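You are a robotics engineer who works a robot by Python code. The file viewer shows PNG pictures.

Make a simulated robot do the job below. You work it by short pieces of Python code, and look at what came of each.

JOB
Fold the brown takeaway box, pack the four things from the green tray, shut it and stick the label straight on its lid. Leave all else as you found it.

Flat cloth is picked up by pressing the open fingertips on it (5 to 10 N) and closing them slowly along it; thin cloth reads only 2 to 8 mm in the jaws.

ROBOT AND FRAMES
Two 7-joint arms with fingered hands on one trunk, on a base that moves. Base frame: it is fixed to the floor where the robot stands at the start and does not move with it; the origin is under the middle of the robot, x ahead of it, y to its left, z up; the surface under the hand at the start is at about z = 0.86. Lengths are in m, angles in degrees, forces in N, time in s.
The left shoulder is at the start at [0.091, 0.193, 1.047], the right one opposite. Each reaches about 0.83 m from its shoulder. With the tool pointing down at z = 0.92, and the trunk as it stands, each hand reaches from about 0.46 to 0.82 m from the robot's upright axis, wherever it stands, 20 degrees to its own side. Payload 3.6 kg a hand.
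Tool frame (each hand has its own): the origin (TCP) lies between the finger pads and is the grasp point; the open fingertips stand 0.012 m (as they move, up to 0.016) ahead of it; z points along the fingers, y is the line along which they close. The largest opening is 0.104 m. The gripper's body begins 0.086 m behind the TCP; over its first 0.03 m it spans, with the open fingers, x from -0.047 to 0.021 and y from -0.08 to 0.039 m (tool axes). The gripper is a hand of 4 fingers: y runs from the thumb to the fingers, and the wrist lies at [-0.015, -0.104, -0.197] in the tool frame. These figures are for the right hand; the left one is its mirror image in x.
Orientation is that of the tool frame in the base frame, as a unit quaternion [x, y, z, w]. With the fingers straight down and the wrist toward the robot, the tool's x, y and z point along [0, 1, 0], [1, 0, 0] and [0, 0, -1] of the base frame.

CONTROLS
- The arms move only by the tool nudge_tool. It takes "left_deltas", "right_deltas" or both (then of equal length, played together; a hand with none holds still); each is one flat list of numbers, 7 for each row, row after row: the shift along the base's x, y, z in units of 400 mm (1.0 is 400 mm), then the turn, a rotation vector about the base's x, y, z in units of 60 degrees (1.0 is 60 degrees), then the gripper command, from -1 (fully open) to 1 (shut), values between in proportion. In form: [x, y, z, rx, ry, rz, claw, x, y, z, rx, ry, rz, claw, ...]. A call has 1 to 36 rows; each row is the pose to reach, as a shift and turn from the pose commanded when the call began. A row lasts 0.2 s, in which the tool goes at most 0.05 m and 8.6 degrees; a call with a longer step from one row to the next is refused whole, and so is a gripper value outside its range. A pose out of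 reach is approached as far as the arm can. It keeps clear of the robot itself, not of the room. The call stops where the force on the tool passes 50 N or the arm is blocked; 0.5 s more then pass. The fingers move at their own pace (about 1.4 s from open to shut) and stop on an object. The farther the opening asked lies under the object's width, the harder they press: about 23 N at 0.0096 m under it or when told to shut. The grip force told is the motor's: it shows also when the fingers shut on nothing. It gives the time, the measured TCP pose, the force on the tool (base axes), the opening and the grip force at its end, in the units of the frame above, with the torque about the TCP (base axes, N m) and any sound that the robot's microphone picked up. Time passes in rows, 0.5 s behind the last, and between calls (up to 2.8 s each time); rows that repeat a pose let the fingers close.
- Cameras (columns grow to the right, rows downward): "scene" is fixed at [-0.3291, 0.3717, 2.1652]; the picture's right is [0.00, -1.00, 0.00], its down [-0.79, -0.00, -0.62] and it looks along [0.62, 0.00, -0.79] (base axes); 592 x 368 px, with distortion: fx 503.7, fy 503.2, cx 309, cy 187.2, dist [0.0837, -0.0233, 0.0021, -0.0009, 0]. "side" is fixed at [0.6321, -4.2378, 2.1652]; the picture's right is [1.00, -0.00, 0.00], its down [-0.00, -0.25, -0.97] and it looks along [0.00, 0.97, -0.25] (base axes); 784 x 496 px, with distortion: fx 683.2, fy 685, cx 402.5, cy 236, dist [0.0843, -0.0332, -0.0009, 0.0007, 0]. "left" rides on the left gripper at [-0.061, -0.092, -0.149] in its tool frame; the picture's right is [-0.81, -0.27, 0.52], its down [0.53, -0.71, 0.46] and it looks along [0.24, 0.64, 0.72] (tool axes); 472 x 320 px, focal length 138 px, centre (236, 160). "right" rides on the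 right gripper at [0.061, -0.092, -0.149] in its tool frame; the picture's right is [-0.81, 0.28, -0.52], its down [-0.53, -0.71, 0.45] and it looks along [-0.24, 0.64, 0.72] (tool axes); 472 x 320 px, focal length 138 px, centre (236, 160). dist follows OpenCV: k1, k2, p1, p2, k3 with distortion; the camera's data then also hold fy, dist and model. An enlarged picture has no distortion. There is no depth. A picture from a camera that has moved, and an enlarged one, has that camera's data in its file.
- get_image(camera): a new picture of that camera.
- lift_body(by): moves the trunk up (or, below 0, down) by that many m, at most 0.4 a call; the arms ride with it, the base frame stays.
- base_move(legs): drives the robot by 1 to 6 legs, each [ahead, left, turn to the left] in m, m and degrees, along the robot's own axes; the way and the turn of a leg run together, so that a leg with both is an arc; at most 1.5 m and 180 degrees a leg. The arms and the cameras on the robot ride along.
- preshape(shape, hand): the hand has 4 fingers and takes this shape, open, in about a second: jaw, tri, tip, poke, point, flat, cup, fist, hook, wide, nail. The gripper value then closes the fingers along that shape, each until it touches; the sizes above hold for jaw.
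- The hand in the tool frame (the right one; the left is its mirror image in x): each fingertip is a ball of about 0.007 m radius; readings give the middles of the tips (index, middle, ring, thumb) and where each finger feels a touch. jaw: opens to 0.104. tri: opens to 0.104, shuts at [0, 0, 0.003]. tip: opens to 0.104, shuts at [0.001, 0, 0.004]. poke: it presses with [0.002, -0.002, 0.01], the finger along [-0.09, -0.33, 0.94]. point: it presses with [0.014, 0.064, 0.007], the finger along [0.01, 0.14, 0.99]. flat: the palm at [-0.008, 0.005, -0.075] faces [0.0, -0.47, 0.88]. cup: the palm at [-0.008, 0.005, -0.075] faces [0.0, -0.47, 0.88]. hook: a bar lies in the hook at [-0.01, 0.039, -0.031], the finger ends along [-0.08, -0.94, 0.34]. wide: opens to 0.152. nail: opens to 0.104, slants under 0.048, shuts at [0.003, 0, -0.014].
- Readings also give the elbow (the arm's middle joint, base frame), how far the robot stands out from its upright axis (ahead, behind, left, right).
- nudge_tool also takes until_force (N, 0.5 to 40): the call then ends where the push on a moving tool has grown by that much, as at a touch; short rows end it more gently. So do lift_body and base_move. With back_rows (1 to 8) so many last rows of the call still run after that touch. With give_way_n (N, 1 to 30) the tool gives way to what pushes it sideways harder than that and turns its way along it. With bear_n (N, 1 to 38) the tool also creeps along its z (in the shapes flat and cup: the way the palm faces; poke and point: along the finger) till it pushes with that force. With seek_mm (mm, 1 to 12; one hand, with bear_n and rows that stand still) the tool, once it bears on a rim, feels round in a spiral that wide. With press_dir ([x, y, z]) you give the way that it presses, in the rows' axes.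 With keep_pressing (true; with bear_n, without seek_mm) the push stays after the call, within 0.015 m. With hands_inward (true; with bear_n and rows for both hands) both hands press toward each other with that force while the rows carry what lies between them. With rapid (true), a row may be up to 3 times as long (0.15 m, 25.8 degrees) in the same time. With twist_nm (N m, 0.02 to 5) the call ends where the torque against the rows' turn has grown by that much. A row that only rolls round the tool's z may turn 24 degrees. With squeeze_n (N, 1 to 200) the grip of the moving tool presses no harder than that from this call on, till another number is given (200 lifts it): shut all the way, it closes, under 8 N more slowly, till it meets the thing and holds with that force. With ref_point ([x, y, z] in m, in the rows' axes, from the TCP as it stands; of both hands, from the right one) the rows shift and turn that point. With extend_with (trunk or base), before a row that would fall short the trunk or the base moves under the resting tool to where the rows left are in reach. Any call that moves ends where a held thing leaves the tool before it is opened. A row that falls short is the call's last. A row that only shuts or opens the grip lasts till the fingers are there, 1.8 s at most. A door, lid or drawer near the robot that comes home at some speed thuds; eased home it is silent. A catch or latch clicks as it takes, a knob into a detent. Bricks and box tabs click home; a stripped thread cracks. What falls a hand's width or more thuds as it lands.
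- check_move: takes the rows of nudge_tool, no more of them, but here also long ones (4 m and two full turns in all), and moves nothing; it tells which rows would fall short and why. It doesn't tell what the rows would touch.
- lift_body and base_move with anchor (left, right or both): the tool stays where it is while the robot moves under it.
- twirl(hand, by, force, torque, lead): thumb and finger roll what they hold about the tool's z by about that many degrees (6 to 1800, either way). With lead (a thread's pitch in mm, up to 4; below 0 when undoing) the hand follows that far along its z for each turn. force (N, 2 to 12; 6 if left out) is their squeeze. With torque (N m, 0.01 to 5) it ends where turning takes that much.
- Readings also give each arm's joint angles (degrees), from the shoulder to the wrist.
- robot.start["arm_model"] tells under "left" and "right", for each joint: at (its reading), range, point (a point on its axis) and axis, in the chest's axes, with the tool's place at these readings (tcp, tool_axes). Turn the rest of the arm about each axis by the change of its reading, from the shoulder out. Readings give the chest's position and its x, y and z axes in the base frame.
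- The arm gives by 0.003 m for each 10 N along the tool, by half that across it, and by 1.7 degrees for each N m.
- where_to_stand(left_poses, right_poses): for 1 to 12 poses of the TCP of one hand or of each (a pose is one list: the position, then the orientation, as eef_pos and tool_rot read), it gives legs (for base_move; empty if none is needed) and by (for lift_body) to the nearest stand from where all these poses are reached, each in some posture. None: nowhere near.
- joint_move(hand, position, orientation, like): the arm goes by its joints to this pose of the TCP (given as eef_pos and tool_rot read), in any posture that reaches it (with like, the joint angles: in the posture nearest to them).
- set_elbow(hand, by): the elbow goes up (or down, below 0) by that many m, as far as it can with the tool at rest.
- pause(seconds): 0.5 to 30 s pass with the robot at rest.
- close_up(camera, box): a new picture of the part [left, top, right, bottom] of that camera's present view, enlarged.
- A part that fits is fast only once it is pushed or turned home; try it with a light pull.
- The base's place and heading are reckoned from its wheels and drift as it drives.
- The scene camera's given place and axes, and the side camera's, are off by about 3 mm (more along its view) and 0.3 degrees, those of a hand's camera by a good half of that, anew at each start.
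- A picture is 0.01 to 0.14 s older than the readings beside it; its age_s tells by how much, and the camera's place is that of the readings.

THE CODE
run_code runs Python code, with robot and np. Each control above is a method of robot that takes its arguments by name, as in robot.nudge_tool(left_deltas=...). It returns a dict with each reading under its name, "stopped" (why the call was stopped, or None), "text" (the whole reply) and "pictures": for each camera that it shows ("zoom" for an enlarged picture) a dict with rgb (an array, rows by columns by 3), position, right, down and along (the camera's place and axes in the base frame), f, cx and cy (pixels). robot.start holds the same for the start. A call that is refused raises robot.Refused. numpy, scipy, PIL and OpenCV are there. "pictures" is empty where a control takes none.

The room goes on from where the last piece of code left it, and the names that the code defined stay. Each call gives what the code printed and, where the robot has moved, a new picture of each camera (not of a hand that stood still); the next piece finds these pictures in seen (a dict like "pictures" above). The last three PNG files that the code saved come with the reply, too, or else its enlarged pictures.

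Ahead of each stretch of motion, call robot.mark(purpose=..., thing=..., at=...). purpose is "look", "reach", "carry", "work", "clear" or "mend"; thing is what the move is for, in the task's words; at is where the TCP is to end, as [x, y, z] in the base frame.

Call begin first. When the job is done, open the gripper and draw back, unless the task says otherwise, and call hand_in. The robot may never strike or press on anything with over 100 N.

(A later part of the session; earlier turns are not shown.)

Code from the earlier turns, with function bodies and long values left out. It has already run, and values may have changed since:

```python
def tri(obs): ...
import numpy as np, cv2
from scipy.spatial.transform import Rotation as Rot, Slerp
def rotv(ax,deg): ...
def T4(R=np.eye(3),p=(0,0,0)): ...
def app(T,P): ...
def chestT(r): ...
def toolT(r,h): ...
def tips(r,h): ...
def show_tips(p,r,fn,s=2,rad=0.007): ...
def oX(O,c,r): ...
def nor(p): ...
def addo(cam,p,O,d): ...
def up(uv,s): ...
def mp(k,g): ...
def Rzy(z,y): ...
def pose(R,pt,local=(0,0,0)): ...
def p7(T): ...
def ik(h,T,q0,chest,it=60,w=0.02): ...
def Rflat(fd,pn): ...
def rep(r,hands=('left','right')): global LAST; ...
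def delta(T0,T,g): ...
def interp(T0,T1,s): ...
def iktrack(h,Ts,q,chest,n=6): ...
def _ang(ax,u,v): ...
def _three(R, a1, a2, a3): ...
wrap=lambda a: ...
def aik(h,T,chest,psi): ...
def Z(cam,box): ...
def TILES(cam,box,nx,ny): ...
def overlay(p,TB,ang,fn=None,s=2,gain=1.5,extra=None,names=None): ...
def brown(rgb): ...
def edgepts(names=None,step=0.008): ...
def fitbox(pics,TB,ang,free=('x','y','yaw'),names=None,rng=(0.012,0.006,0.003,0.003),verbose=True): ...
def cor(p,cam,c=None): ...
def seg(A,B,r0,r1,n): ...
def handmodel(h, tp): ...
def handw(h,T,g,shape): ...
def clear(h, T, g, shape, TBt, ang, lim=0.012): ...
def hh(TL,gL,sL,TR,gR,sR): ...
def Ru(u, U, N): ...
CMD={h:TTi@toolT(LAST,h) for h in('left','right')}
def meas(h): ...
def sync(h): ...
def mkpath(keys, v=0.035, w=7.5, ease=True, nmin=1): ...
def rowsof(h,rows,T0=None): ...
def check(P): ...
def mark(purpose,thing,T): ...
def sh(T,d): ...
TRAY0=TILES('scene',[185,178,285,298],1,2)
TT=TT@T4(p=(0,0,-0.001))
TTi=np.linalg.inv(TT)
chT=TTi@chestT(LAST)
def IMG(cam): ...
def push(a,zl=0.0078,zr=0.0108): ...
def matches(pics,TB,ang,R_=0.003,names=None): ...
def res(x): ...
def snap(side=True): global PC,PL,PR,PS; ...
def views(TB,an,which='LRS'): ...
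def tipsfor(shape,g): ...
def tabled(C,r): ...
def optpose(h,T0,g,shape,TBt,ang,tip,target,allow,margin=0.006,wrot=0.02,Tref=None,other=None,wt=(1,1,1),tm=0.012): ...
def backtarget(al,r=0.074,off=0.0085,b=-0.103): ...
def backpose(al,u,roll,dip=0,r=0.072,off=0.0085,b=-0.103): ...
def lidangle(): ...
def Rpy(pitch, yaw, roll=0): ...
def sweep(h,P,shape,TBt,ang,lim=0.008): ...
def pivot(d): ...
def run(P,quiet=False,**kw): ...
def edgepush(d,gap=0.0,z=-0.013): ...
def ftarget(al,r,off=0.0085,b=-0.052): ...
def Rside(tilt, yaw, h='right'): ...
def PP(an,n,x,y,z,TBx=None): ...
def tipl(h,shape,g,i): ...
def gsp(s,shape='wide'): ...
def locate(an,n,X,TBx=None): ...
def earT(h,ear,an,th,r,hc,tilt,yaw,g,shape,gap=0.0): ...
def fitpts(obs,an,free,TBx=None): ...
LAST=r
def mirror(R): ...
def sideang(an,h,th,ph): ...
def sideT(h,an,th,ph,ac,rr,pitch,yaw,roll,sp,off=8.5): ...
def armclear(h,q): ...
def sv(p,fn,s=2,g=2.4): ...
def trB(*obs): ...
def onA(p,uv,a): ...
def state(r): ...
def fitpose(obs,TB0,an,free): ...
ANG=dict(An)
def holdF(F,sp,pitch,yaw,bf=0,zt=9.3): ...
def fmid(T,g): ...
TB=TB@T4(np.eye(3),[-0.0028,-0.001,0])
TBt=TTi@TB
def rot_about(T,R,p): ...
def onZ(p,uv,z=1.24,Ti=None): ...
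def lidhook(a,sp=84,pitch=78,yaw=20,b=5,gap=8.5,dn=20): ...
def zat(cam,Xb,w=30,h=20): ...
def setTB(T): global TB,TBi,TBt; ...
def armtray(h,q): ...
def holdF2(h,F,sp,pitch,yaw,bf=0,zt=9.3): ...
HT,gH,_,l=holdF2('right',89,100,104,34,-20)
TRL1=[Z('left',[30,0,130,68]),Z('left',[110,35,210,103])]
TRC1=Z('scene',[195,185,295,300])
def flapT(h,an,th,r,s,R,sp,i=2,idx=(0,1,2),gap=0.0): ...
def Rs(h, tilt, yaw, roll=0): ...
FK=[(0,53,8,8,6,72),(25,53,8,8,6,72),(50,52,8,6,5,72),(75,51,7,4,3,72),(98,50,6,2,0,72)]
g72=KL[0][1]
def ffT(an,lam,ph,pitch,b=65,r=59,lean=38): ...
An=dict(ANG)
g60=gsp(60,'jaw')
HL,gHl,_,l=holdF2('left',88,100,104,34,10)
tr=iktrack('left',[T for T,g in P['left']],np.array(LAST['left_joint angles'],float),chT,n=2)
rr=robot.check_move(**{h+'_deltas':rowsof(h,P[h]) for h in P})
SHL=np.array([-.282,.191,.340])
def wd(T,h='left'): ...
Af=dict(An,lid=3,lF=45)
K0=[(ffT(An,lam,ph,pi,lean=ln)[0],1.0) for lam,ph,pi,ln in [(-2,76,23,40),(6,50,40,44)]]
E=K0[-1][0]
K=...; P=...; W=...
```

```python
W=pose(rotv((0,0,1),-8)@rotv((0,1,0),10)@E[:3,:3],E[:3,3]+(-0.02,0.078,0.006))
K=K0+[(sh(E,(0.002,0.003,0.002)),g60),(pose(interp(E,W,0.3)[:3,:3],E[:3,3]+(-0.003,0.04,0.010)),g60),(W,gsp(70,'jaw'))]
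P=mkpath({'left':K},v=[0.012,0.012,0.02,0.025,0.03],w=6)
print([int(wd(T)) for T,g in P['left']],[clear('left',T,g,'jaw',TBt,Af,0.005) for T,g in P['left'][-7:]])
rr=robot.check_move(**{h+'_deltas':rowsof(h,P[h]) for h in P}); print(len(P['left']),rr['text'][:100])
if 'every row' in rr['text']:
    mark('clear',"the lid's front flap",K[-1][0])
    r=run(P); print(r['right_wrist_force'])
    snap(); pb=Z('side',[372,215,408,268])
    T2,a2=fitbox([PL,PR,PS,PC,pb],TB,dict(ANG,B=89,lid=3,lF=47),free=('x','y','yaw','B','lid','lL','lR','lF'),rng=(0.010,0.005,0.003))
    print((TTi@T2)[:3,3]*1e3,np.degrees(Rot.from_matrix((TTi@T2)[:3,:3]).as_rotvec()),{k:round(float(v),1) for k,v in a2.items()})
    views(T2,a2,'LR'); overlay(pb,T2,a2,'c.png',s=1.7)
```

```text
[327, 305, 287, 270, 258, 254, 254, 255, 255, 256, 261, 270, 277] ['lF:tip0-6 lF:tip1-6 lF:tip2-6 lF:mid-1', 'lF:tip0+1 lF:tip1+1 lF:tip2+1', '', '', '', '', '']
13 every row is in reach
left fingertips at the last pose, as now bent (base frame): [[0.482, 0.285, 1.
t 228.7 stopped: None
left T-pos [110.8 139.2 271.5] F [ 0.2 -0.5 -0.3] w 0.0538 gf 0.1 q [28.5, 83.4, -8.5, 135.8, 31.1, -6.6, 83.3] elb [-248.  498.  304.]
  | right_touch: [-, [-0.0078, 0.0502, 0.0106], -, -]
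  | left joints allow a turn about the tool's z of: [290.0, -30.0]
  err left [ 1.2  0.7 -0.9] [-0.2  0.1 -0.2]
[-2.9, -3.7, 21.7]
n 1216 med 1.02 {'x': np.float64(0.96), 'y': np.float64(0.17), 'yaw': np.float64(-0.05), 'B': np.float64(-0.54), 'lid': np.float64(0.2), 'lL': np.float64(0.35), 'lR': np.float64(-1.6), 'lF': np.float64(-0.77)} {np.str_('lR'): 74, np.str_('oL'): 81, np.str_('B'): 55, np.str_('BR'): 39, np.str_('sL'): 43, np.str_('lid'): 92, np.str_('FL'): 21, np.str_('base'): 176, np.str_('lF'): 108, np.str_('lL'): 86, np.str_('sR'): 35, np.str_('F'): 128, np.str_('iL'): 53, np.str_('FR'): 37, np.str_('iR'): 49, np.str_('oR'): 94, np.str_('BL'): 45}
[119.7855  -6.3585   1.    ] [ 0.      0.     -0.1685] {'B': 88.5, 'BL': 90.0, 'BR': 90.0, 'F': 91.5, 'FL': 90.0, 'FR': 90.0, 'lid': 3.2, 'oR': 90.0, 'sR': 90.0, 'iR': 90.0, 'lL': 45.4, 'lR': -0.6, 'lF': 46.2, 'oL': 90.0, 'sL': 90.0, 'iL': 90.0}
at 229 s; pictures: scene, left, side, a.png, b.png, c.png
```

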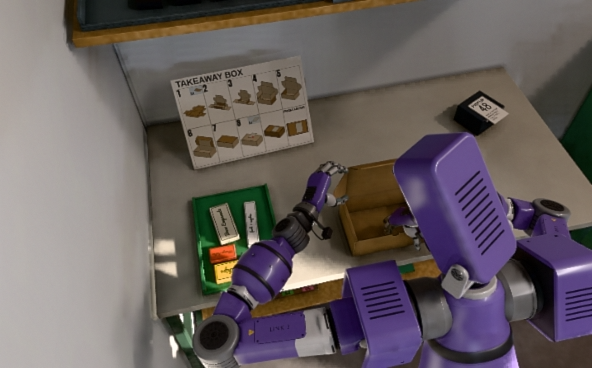

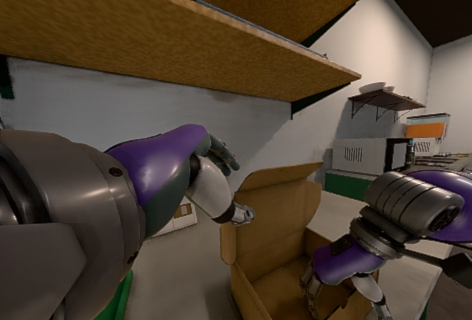

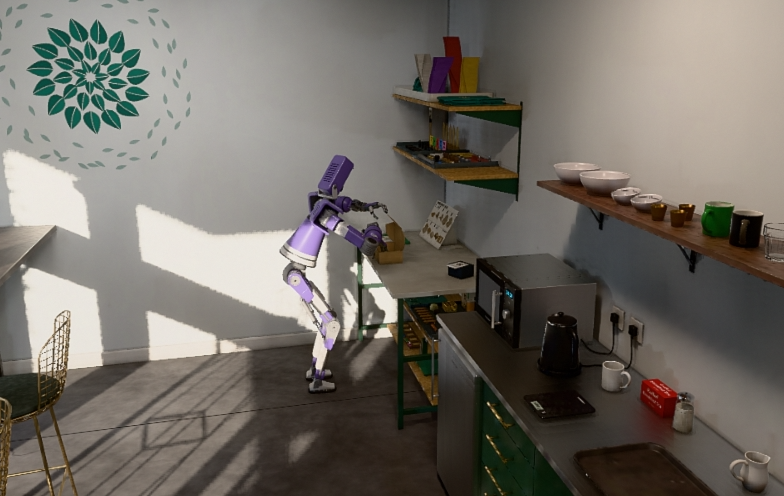

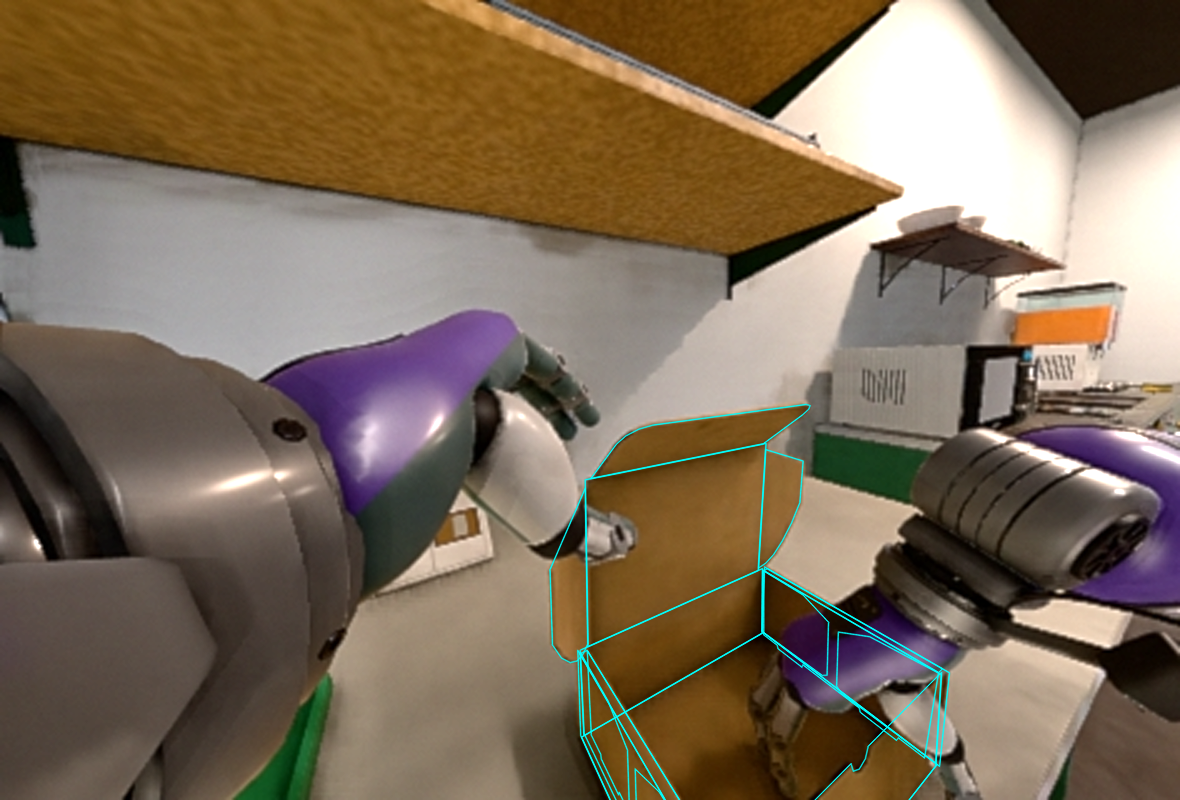

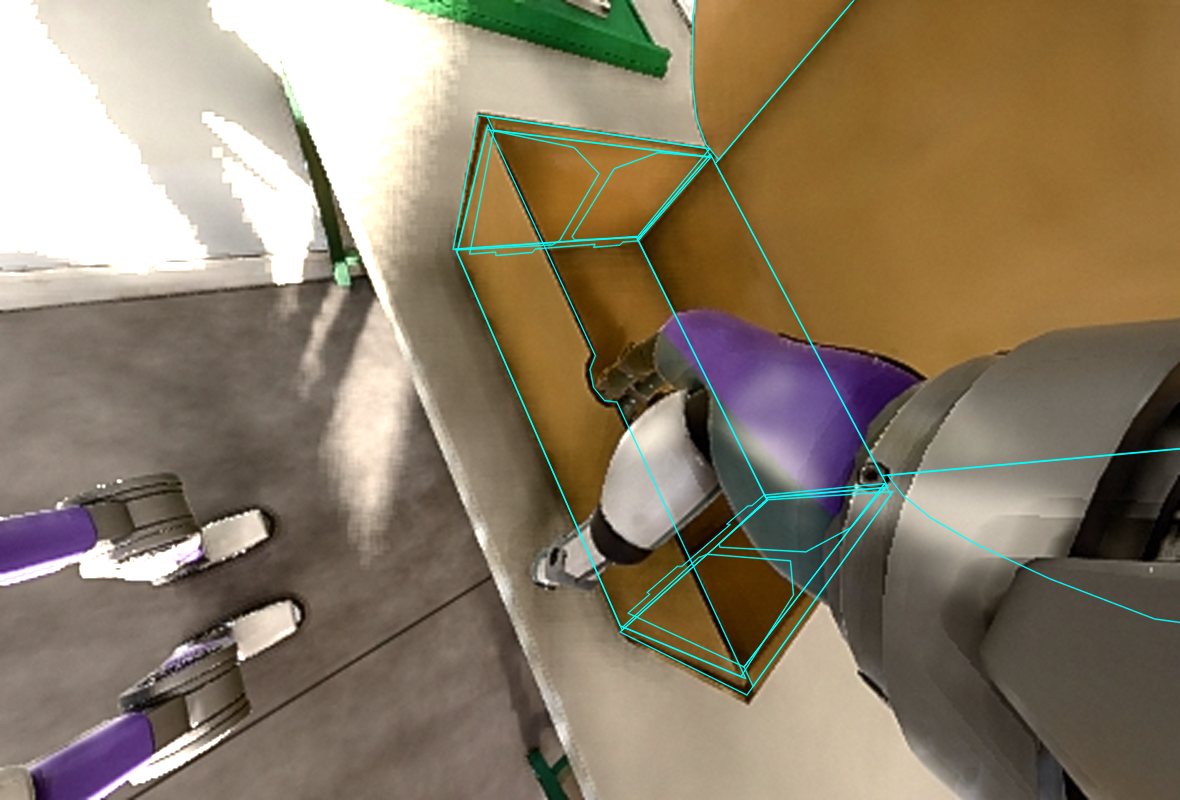

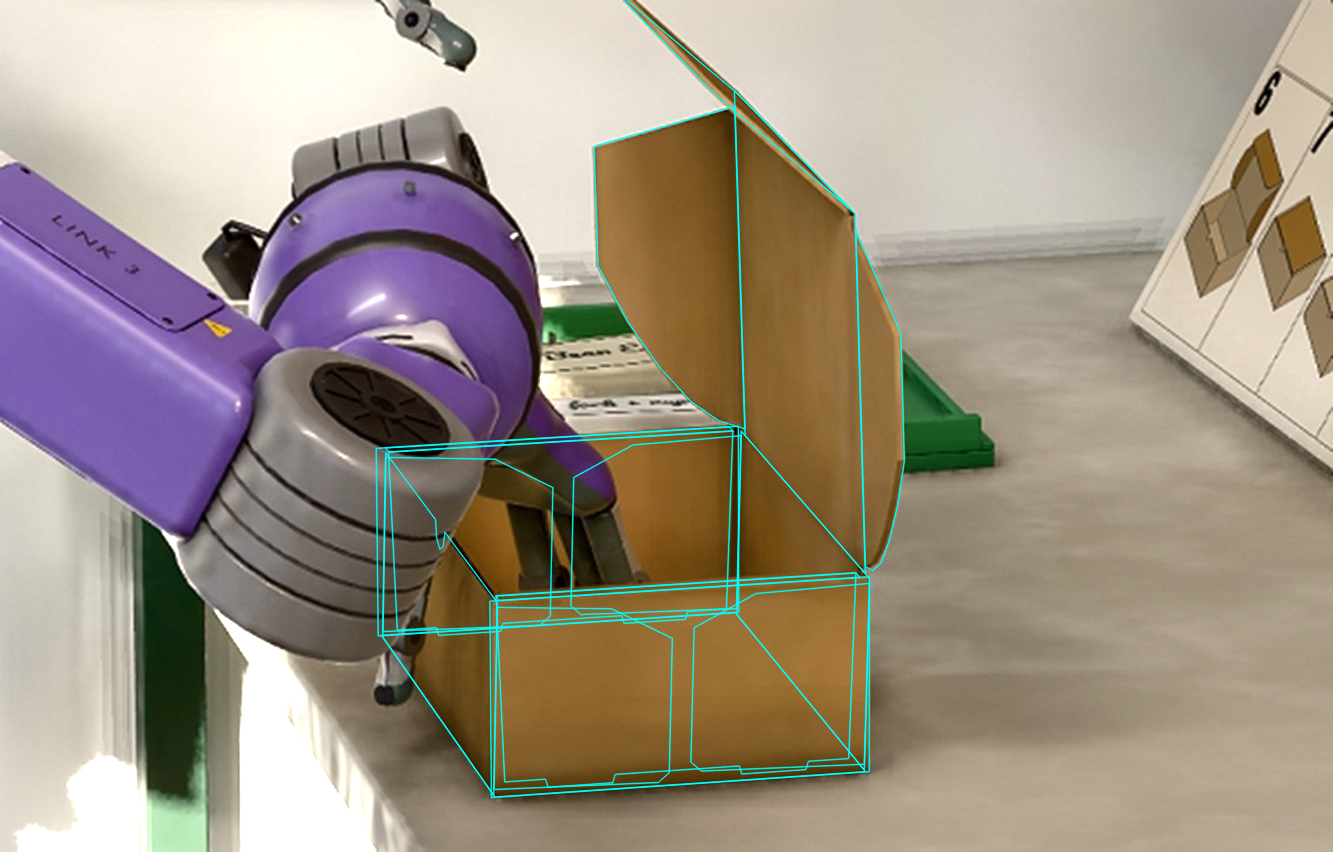

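```python
setTB(T2); ANG.update(B=88.5,lid=3.2,lL=45.4,lR=-0.6,lF=46.2,F=91)
HL,gHl,_,l=holdF2('left',88,100,104,34,-5)
KR=[]
for th,r_,tl,yw,rl,sp in FK:
    T,g,a=flapT('right',dict(ANG,lid=3.2+min(th,25)/25*1.5),th,r_,53,Rs('right',tl,yw,rl),sp); KR.append((T,g))
R0=CMD['right']
ra=sh(R0,(0,0,0.016)); rb=pose(interp(R0,KR[0][0],0.15)[:3,:3],(0.05,-0.05,0.108)); rc=pose(interp(R0,KR[0][0],0.6)[:3,:3],(0.085,-0.17,0.155)); rd=sh(KR[0][0],(-0.02,-0.05,0)); re=sh(KR[0][0],(0.007,-0.035,0)); rf=sh(KR[0][0],(0.006,-0.004,0))
L0=CMD['left']
la=pose(interp(L0,HL,0.12)[:3,:3],(0.095,0.138,0.262)); lb=pose(interp(L0,HL,0.45)[:3,:3],(0.072,0.11,0.21)); lc=pose(interp(L0,HL,0.85)[:3,:3],(0.056,0.04,0.125)); ld=sh(HL,(-0.002,0.002,0.04)); le=sh(HL,(0,0,0.003)); lf=sh(HL,(0,0,-0.012))
P=mkpath({'right':[(ra,gH),(rb,gH),(rc,g72),(rd,g72),(re,g72),(rf,g72)],'left':[(la,-0.1),(lb,-0.3),(lc,gHl),(ld,gHl),(le,gHl),(lf,gHl)]},v=[0.02,0.04,0.04,0.035,0.02,0.012])
print('R');sweep('right',{'right':P['right'][1:]},'jaw',TBt,ANG,0.008); print('L'); sweep('left',P,'jaw',TBt,ANG,0.008)
print([hh(a[0],a[1],'jaw',b[0],b[1],'jaw') for a,b in zip(P['left'],P['right'])]); print([int(wd(T)) for T,g in P['left']],[int(wd(T,'right')) for T,g in P['right']])
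check(P)
```

```text
R
  row 0 F:thb+6 base:tip0+6 base:tip1+6 TABLE:tip1+8
  row 22 lR:tip2+6
  row 23 lR:tip2+6
L
  row 20 F:thb+7 base:tip1+7 base:tip0+8
  row 21 base:tip0-1 base:tip1-1 TABLE:tip1+1 base:tip2+2 F:thb+3 F:thm+6
  row 22 base:tip1-8 base:tip0-7 TABLE:tip1-6 base:tip2-4 F:thb-2 F:thm+6 base:mid+6
  row 23 TABLE:tip1-9 base:tip2-7 base:tip0-5 base:tip1-5 F:thb-3 base:mid+3 F:thm+6
  row 24 TABLE:tip1-10 base:tip2-8 base:tip0-5 F:thb-4 base:tip1-4 base:mid+2 F:thm+6
['174(tht,wrist)', '172(tht,cam)', '159(tht,prox)', '133(tip0,prox)', '110(tip0,prox)', '102(tip0,prox)', '101(tip0,prox)', '104(tip0,mid)', '111(tip0,mid)', '120(tip0,tip0)', '129(mid,tip0)', '139(mid,tip0)', '146(prox,tip0)', '154(prox,tip0)', '163(prox,tip0)', '165(prox,tht)', '165(prox,tht)', '166(prox,tht)', '168(prox,tht)', '169(prox,tht)', '169(prox,tht)', '166(prox,tht)', '160(prox,tht)', '153(prox,tht)', '148(prox,tht)']
[273, 267, 263, 259, 257, 257, 258, 262, 267, 273, 281, 288, 295, 301, 308, 314, 320, 325, 329, 333, 339, 341, 343, 344, 344] [333, 329, 322, 314, 307, 302, 298, 298, 302, 309, 320, 332, 342, 353, 363, 372, 380, 387, 395, 404, 410, 407, 403, 398, 396]
25 rows: ['every row is in reach']
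at 229 s; pictures: scene, side
```

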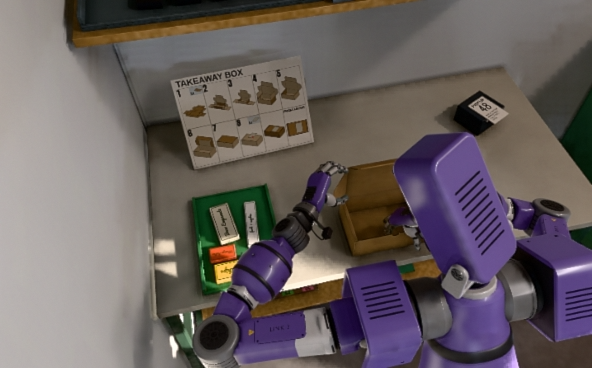

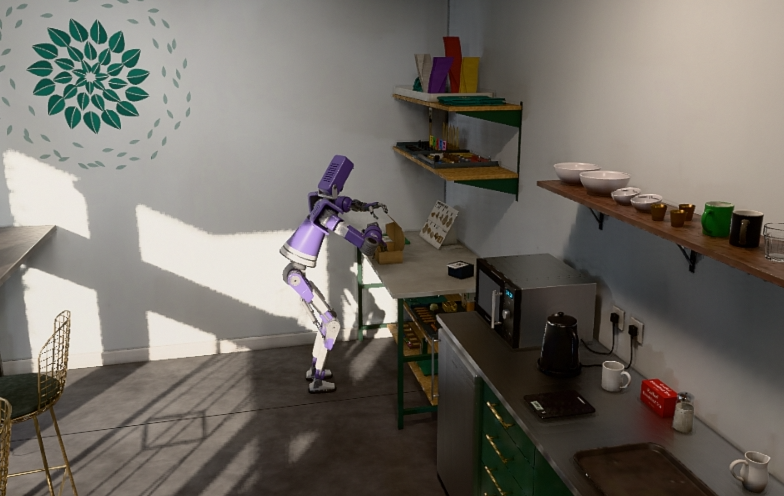

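```python
mark('reach',"the lid's right flap (right hand); the box floor (left hand)",rf)
r=run(P)
FL_=TT[:3,:3].T@np.array(r['left_wrist_force'])
if not r['stopped'] and FL_[2]>14 and np.linalg.norm(r['right_wrist_force'])<2.5:
    P=mkpath({'right':KR},v=0.014,w=6)
    mark('work',"fold the lid's right flap",KR[-1][0])
    r=run(P); print(r['left_wrist_force'])
snap(); views(TB,dict(ANG,lR=98),'LRS')
```

```text
t 234.2 stopped: None
right T-pos [ 177.9 -166.8  168. ] F [ 1.4 -0.2  0.5] w 0.0574 gf 0.1 q [50.0, 66.0, -38.0, 108.0, 128.6, -16.5, 24.7] elb [-209. -473.  218.]
left T-pos [53.7 11.3 22.6] F [-3.5  2.9 20.4] w 0.0838 gf 0.0 q [74.7, 31.8, -66.9, 122.8, 42.7, -88.5, 44.1] elb [-59. 331. 169.]
  | left_touch: [[-0.0108, 0.0521, 0.0106], [0.0093, 0.0483, 0.0117], -, -]
  | left joints allow a turn about the tool's z of: [210.0, -120.0]
  | right joints allow a turn about the tool's z of: [170.0, -130.0]
  err right [-0.8  1.6  1.1] [-0.3 -0.1  0.3]
  err left [ 2.6 -1.1  8. ] [-1.4 -1.7  0.3]
t 236.3 stopped: None
right T-pos [ 108.7 -125.8  159.8] F [ 0.3 -2.3 -0.1] w 0.0582 gf 0.0 q [30.1, 62.7, -23.9, 118.7, 135.0, -15.7, 7.9] elb [-250. -465.  189.]
  | left_touch: [[-0.0101, 0.0566, 0.0092], [0.0093, 0.0484, 0.0117], -, -]
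  | right_touch: [[0.0101, 0.0405, 0.0124], -, -, -]
  | right joints allow a turn about the tool's z of: [10.0, -180.0]
  err right [ 0.6 -1.4 -0.4] [-0.2 -0.2 -0.1]
[-4.0, 2.1, 20.4]
at 236 s; pictures: scene, right, left, side, a.png, b.png, c.png
```

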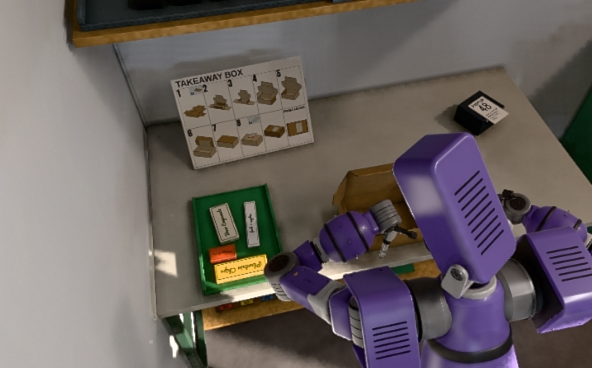

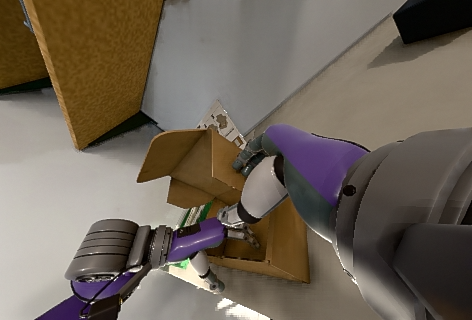

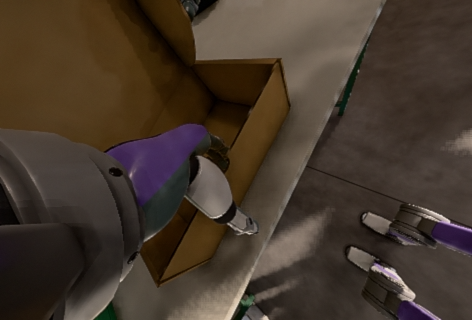

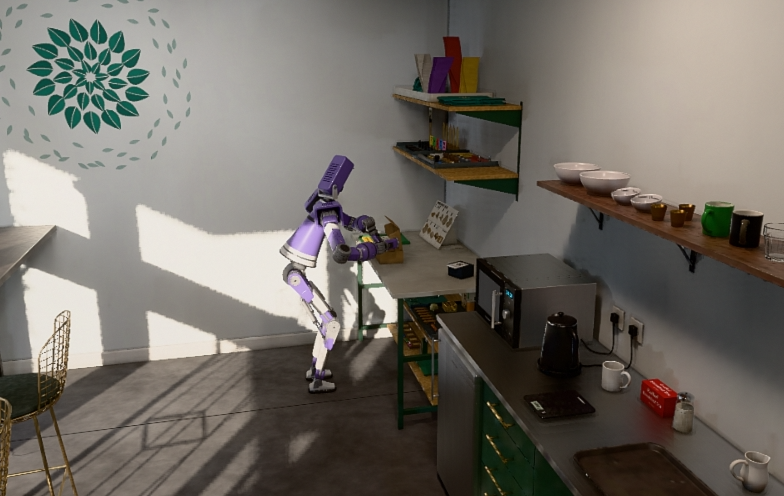

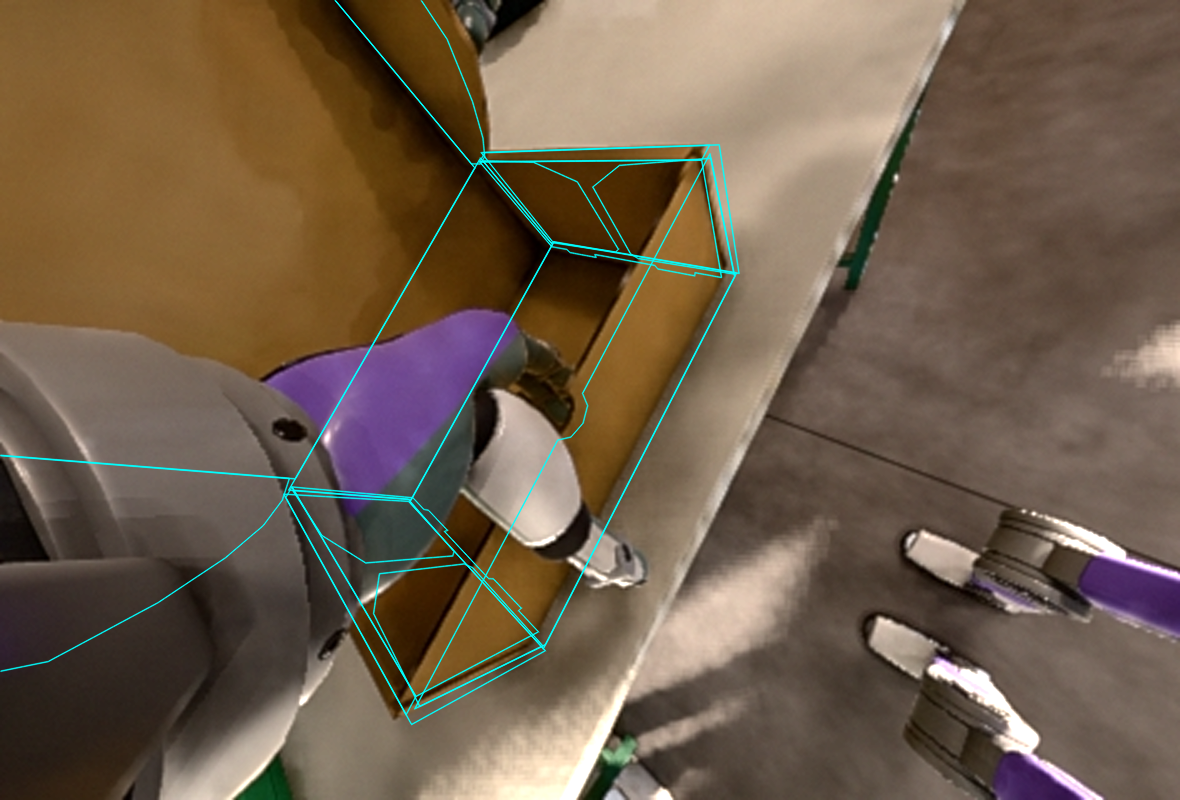

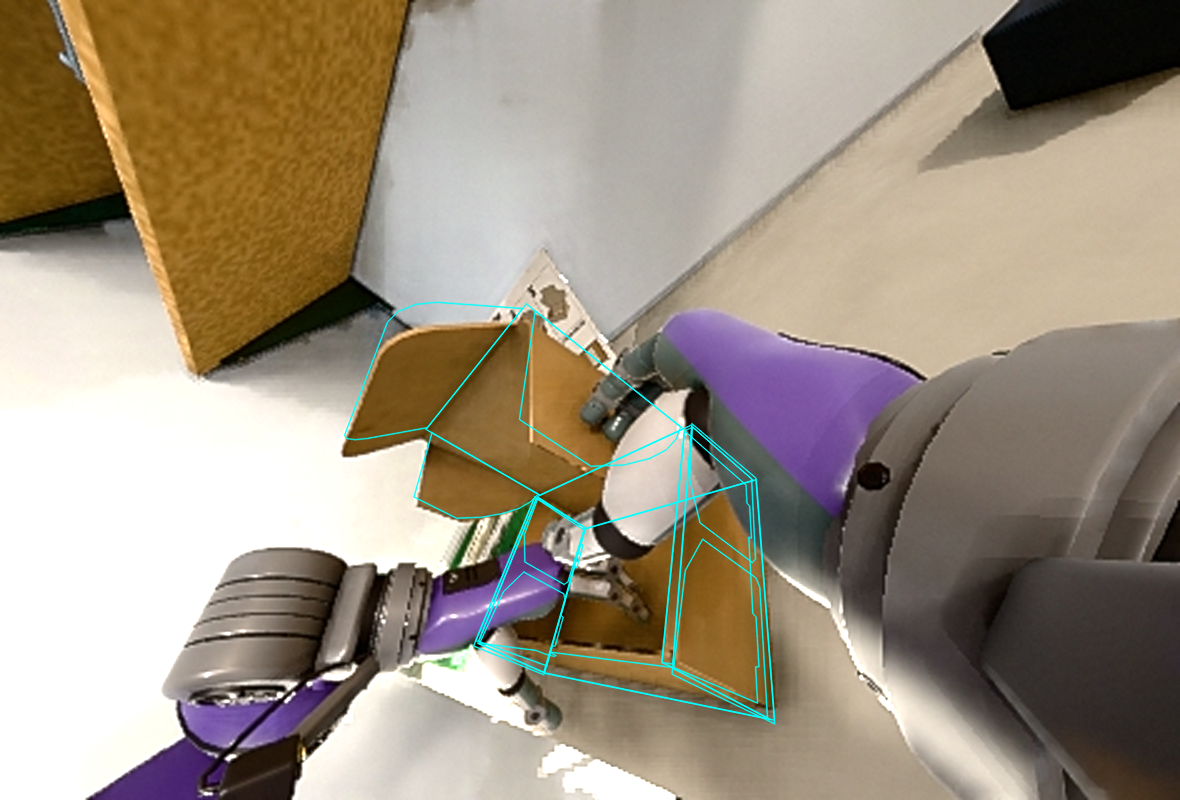

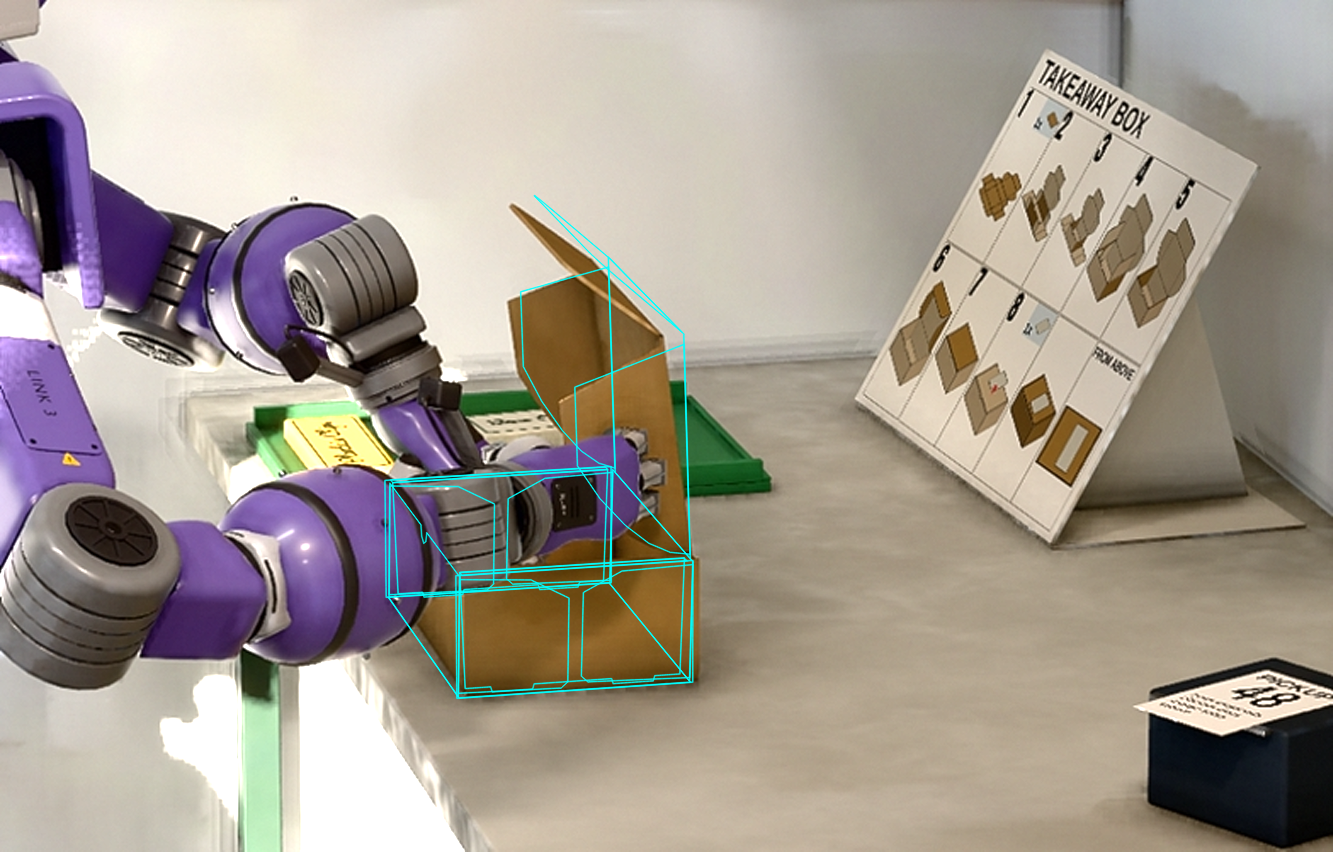

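```python
sv(TRC1,'a.png',2,1.15); sv(TRL1[0],'b.png',2,1.0); sv(TRL1[1],'c.png',2,1.0); print(TRC1['rgb'].shape, type(TRAY0), len(TRAY0))
T2,a2=fitbox([PL,PR,PS,PC],TB,dict(ANG,lR=100,lid=7,F=93),free=('x','y','yaw','F','B','lid','lL','lR','lF'),rng=(0.010,0.005,0.003))
print((TTi@T2)[:3,3]*1e3,np.degrees(Rot.from_matrix((TTi@T2)[:3,:3]).as_rotvec()),{k:round(float(v),1) for k,v in a2.items()})
```

```text
(373, 592, 3) <class 'list'> 2
n 1009 med 1.05 {'x': np.float64(5.39), 'y': np.float64(1.32), 'yaw': np.float64(-0.45), 'F': np.float64(-5.45), 'B': np.float64(0.19), 'lid': np.float64(2.76), 'lL': np.float64(-2.38), 'lR': np.float64(-5.09), 'lF': np.float64(-1.86)} {np.str_('lR'): 34, np.str_('B'): 65, np.str_('BL'): 13, np.str_('BR'): 28, np.str_('sL'): 16, np.str_('FL'): 21, np.str_('lid'): 90, np.str_('base'): 148, np.str_('lF'): 111, np.str_('sR'): 26, np.str_('lL'): 64, np.str_('F'): 129, np.str_('iL'): 18, np.str_('FR'): 48, np.str_('iR'): 72, np.str_('oR'): 91, np.str_('oL'): 35}
[125.1784  -5.0575   1.    ] [ 0.      0.     -0.6171] {'B': 88.7, 'BL': 90.0, 'BR': 90.0, 'F': 87.5, 'FL': 90.0, 'FR': 90.0, 'lid': 9.8, 'oR': 90.0, 'sR': 90.0, 'iR': 90.0, 'lL': 43.0, 'lR': 94.9, 'lF': 44.3, 'oL': 90.0, 'sL': 90.0, 'iL': 90.0}
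at 236 s; pictures: a.png, b.png, c.png
```

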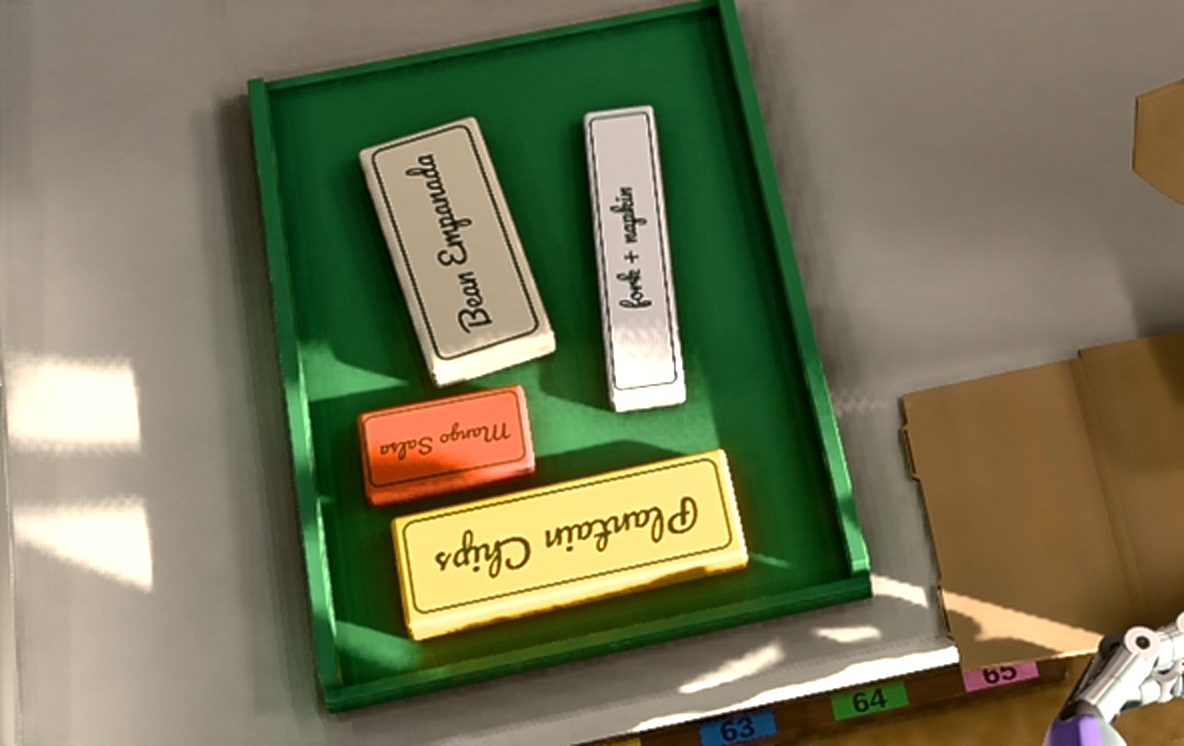

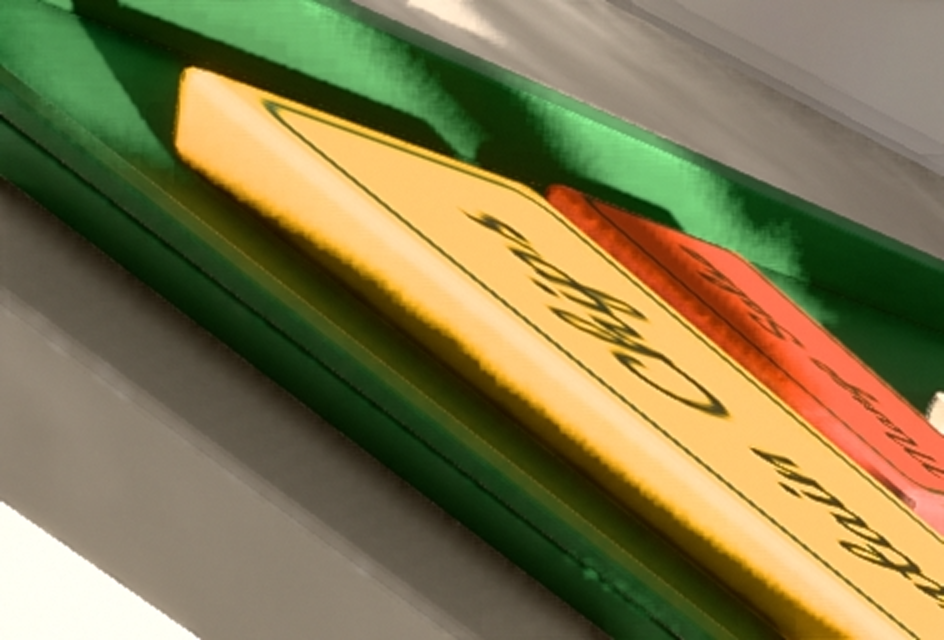

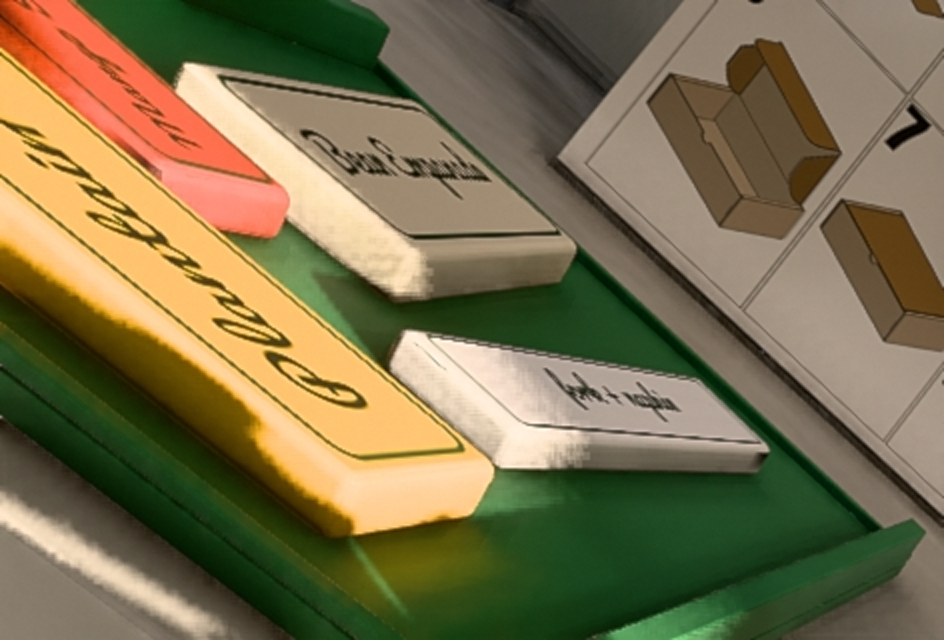

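```python
def trT(*obs):
    X,e=tri([(p,((u+0.5)/2-0.5,(v+0.5)/2-0.5)) for p,(u,v) in obs]); return (app(TTi,X)*1e3).round(1),np.round(np.array(e)*1e3,1)
def onT(p,uv,z): return onZ(p,uv,z,TTi)
S=TRC1; A_,B_=TRL1
for n,o in [('chips FR',[(S,(735,546)),(B_,(351,459))]),('chips BR',[(S,(716,458)),(B_,(470,449))]),('chips FL',[(S,(415,614)),(A_,(258,101))]),
 ('emp FL',[(S,(440,361)),(B_,(213,76))]),('emp FR',[(S,(541,331)),(B_,(412,236))]),('emp BR',[(S,(469,121)),(B_,(560,235))]),('emp BL',[(S,(370,154)),(B_,(410,100))]),
 ('fork FL',[(S,(616,392)),(B_,(426,333))]),('fork FR',[(S,(678,383)),(B_,(524,424))]),('fork BR',[(S,(649,111)),(B_,(762,443))]),('fork BL',[(S,(589,117)),(B_,(695,379))]),
 ('salsa FR',[(S,(527,456)),(B_,(168,162))]),('salsa BR',[(S,(518,390)),(B_,(275,183))]),
 ('chips FR bottom',[(S,(748,567)),(B_,(345,537))]),('fork FR bottom',[(S,(686,403)),(B_,(508,470))]),('emp FR bottom',[(S,(555,351)),(B_,(400,302))]),('tray BR top',[(S,(735,0)),(B_,(925,532))])]:
    print(n,*trT(*o))
```

```text
chips FR [ 52.8 371.1  19.7] [0.7 0.7]
chips BR [ 98.4 371.5  19.6] [0.8 0.8]
chips FL [ 52.3 512.   19.4] [0.9 0.9]
emp FL [177.  485.4  20.6] [1.1 1.1]
emp FR [182.1 437.4  22. ] [0.2 0.2]
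emp BR [309.3 455.5  19.6] [2.1 2.1]
emp BL [299.2 504.5  21.2] [2.6 2.6]
fork FL [144.7 409.1  17.2] [0.2 0.2]
fork FR [143.  381.   16.7] [0.4 0.4]
fork BR [298.2 368.9  16.3] [0.8 0.8]
fork BL [301.4 397.8  16.1] [0.9 0.9]
salsa FR [120.4 454.   16.9] [1.2 1.2]
salsa BR [154.9 453.2  17.9] [1.4 1.4]
chips FR bottom [ 49. 366.   7.] [0.6 0.6]
fork FR bottom [138.8 378.4   5.9] [0.3 0.3]
emp FR bottom [179.9 432.7   6.8] [0.1 0.1]
tray BR top [352.1 315.6  21.3] [0.1 0.1]
at 236 s; pictures: none, as the robot has not moved
```

```python
cs={'chips':([(408,622),(745,550),(724,450),(391,518)],19.6),'emp':([(431,367),(551,333),(476,116),(358,151)],21),'fork':([(609,397),(684,388),(654,105),(584,112)],16.6),'salsa':([(366,492),(534,459),(524,384),(358,414)],17.8)}
IT={}
for n,(uv,z) in cs.items():
    X=np.array([onT(S,u,z) for u in uv])[:,:2]; c=X.mean(0); e1=(X[1]-X[0]+X[2]-X[3])/2; e2=(X[3]-X[0]+X[2]-X[1])/2
    if np.linalg.norm(e1)<np.linalg.norm(e2): e1,e2=e2,e1
    IT[n]=dict(c=c,yaw=np.degrees(np.arctan2(e1[1],e1[0])),L=np.linalg.norm(e1),W=np.linalg.norm(e2),z0=5.5,z1=z); print(n,X.tolist(),{k:np.round(v,1) for k,v in IT[n].items()})
def blk(d):
    T=T4(rotv((0,0,1),d['yaw']),np.r_[d['c'],0]/1e3); o=[]
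    for z in(d['z0'],d['z1']): o.append(app(TT@T,np.array([[x*d['L']/2,y*d['W']/2,z] for x,y in[(1,1),(1,-1),(-1,-1),(-1,1),(1,1)]])/1e3))
    return o
ex=sum([blk(d) for d in IT.values()],[])
for uv,z in [((248,82),21),((735,0),21),((868,565),21),((315,680),21),((330,713),0),((872,597),0),((268,90),10),((718,8),10)]: print(onT(S,uv,z))
overlay(S,None,None,'a.png',s=2,gain=1.1,extra=ex); overlay(B_,None,None,'b.png',s=2,gain=1.0,extra=ex); overlay(A_,None,None,'c.png',s=2,gain=1.0,extra=ex)
```

```text
chips [[49.9, 514.9], [50.3, 366.6], [102.1, 366.6], [102.5, 516.0]] {'c': array([ 76.2, 441. ]), 'yaw': np.float64(-90.0), 'L': np.float64(148.8), 'W': np.float64(52.2), 'z0': np.float64(5.5), 'z1': np.float64(19.6)}
emp [[175.4, 488.9], [180.7, 432.9], [311.7, 450.0], [304.3, 507.8]] {'c': array([243. , 469.9]), 'yaw': np.float64(7.9), 'L': np.float64(131.2), 'W': np.float64(57.3), 'z0': np.float64(5.5), 'z1': np.int64(21)}
fork [[143.4, 412.4], [140.1, 378.4], [301.3, 365.1], [305.1, 398.8]] {'c': array([222.5, 388.7]), 'yaw': np.float64(-4.8), 'L': np.float64(162.0), 'W': np.float64(34.0), 'z0': np.float64(5.5), 'z1': np.float64(16.6)}
salsa [[119.3, 525.5], [118.5, 450.2], [158.5, 449.0], [160.3, 524.4]] {'c': array([139.2, 487.3]), 'yaw': np.float64(-91.0), 'L': np.float64(75.4), 'W': np.float64(40.5), 'z0': np.float64(5.5), 'z1': np.float64(17.8)}
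[358.1 555.3  21. ]
[352.4 315.5  21. ]
[ 29.7 315.7  21. ]
[ 30.9 556.8  21. ]
[ 25.1 554.6   0. ]
[ 25.1 315.7   0. ]
[359.6 547.4  10. ]
[358.1 323.8  10. ]
at 236 s; pictures: a.png, b.png, c.png
```

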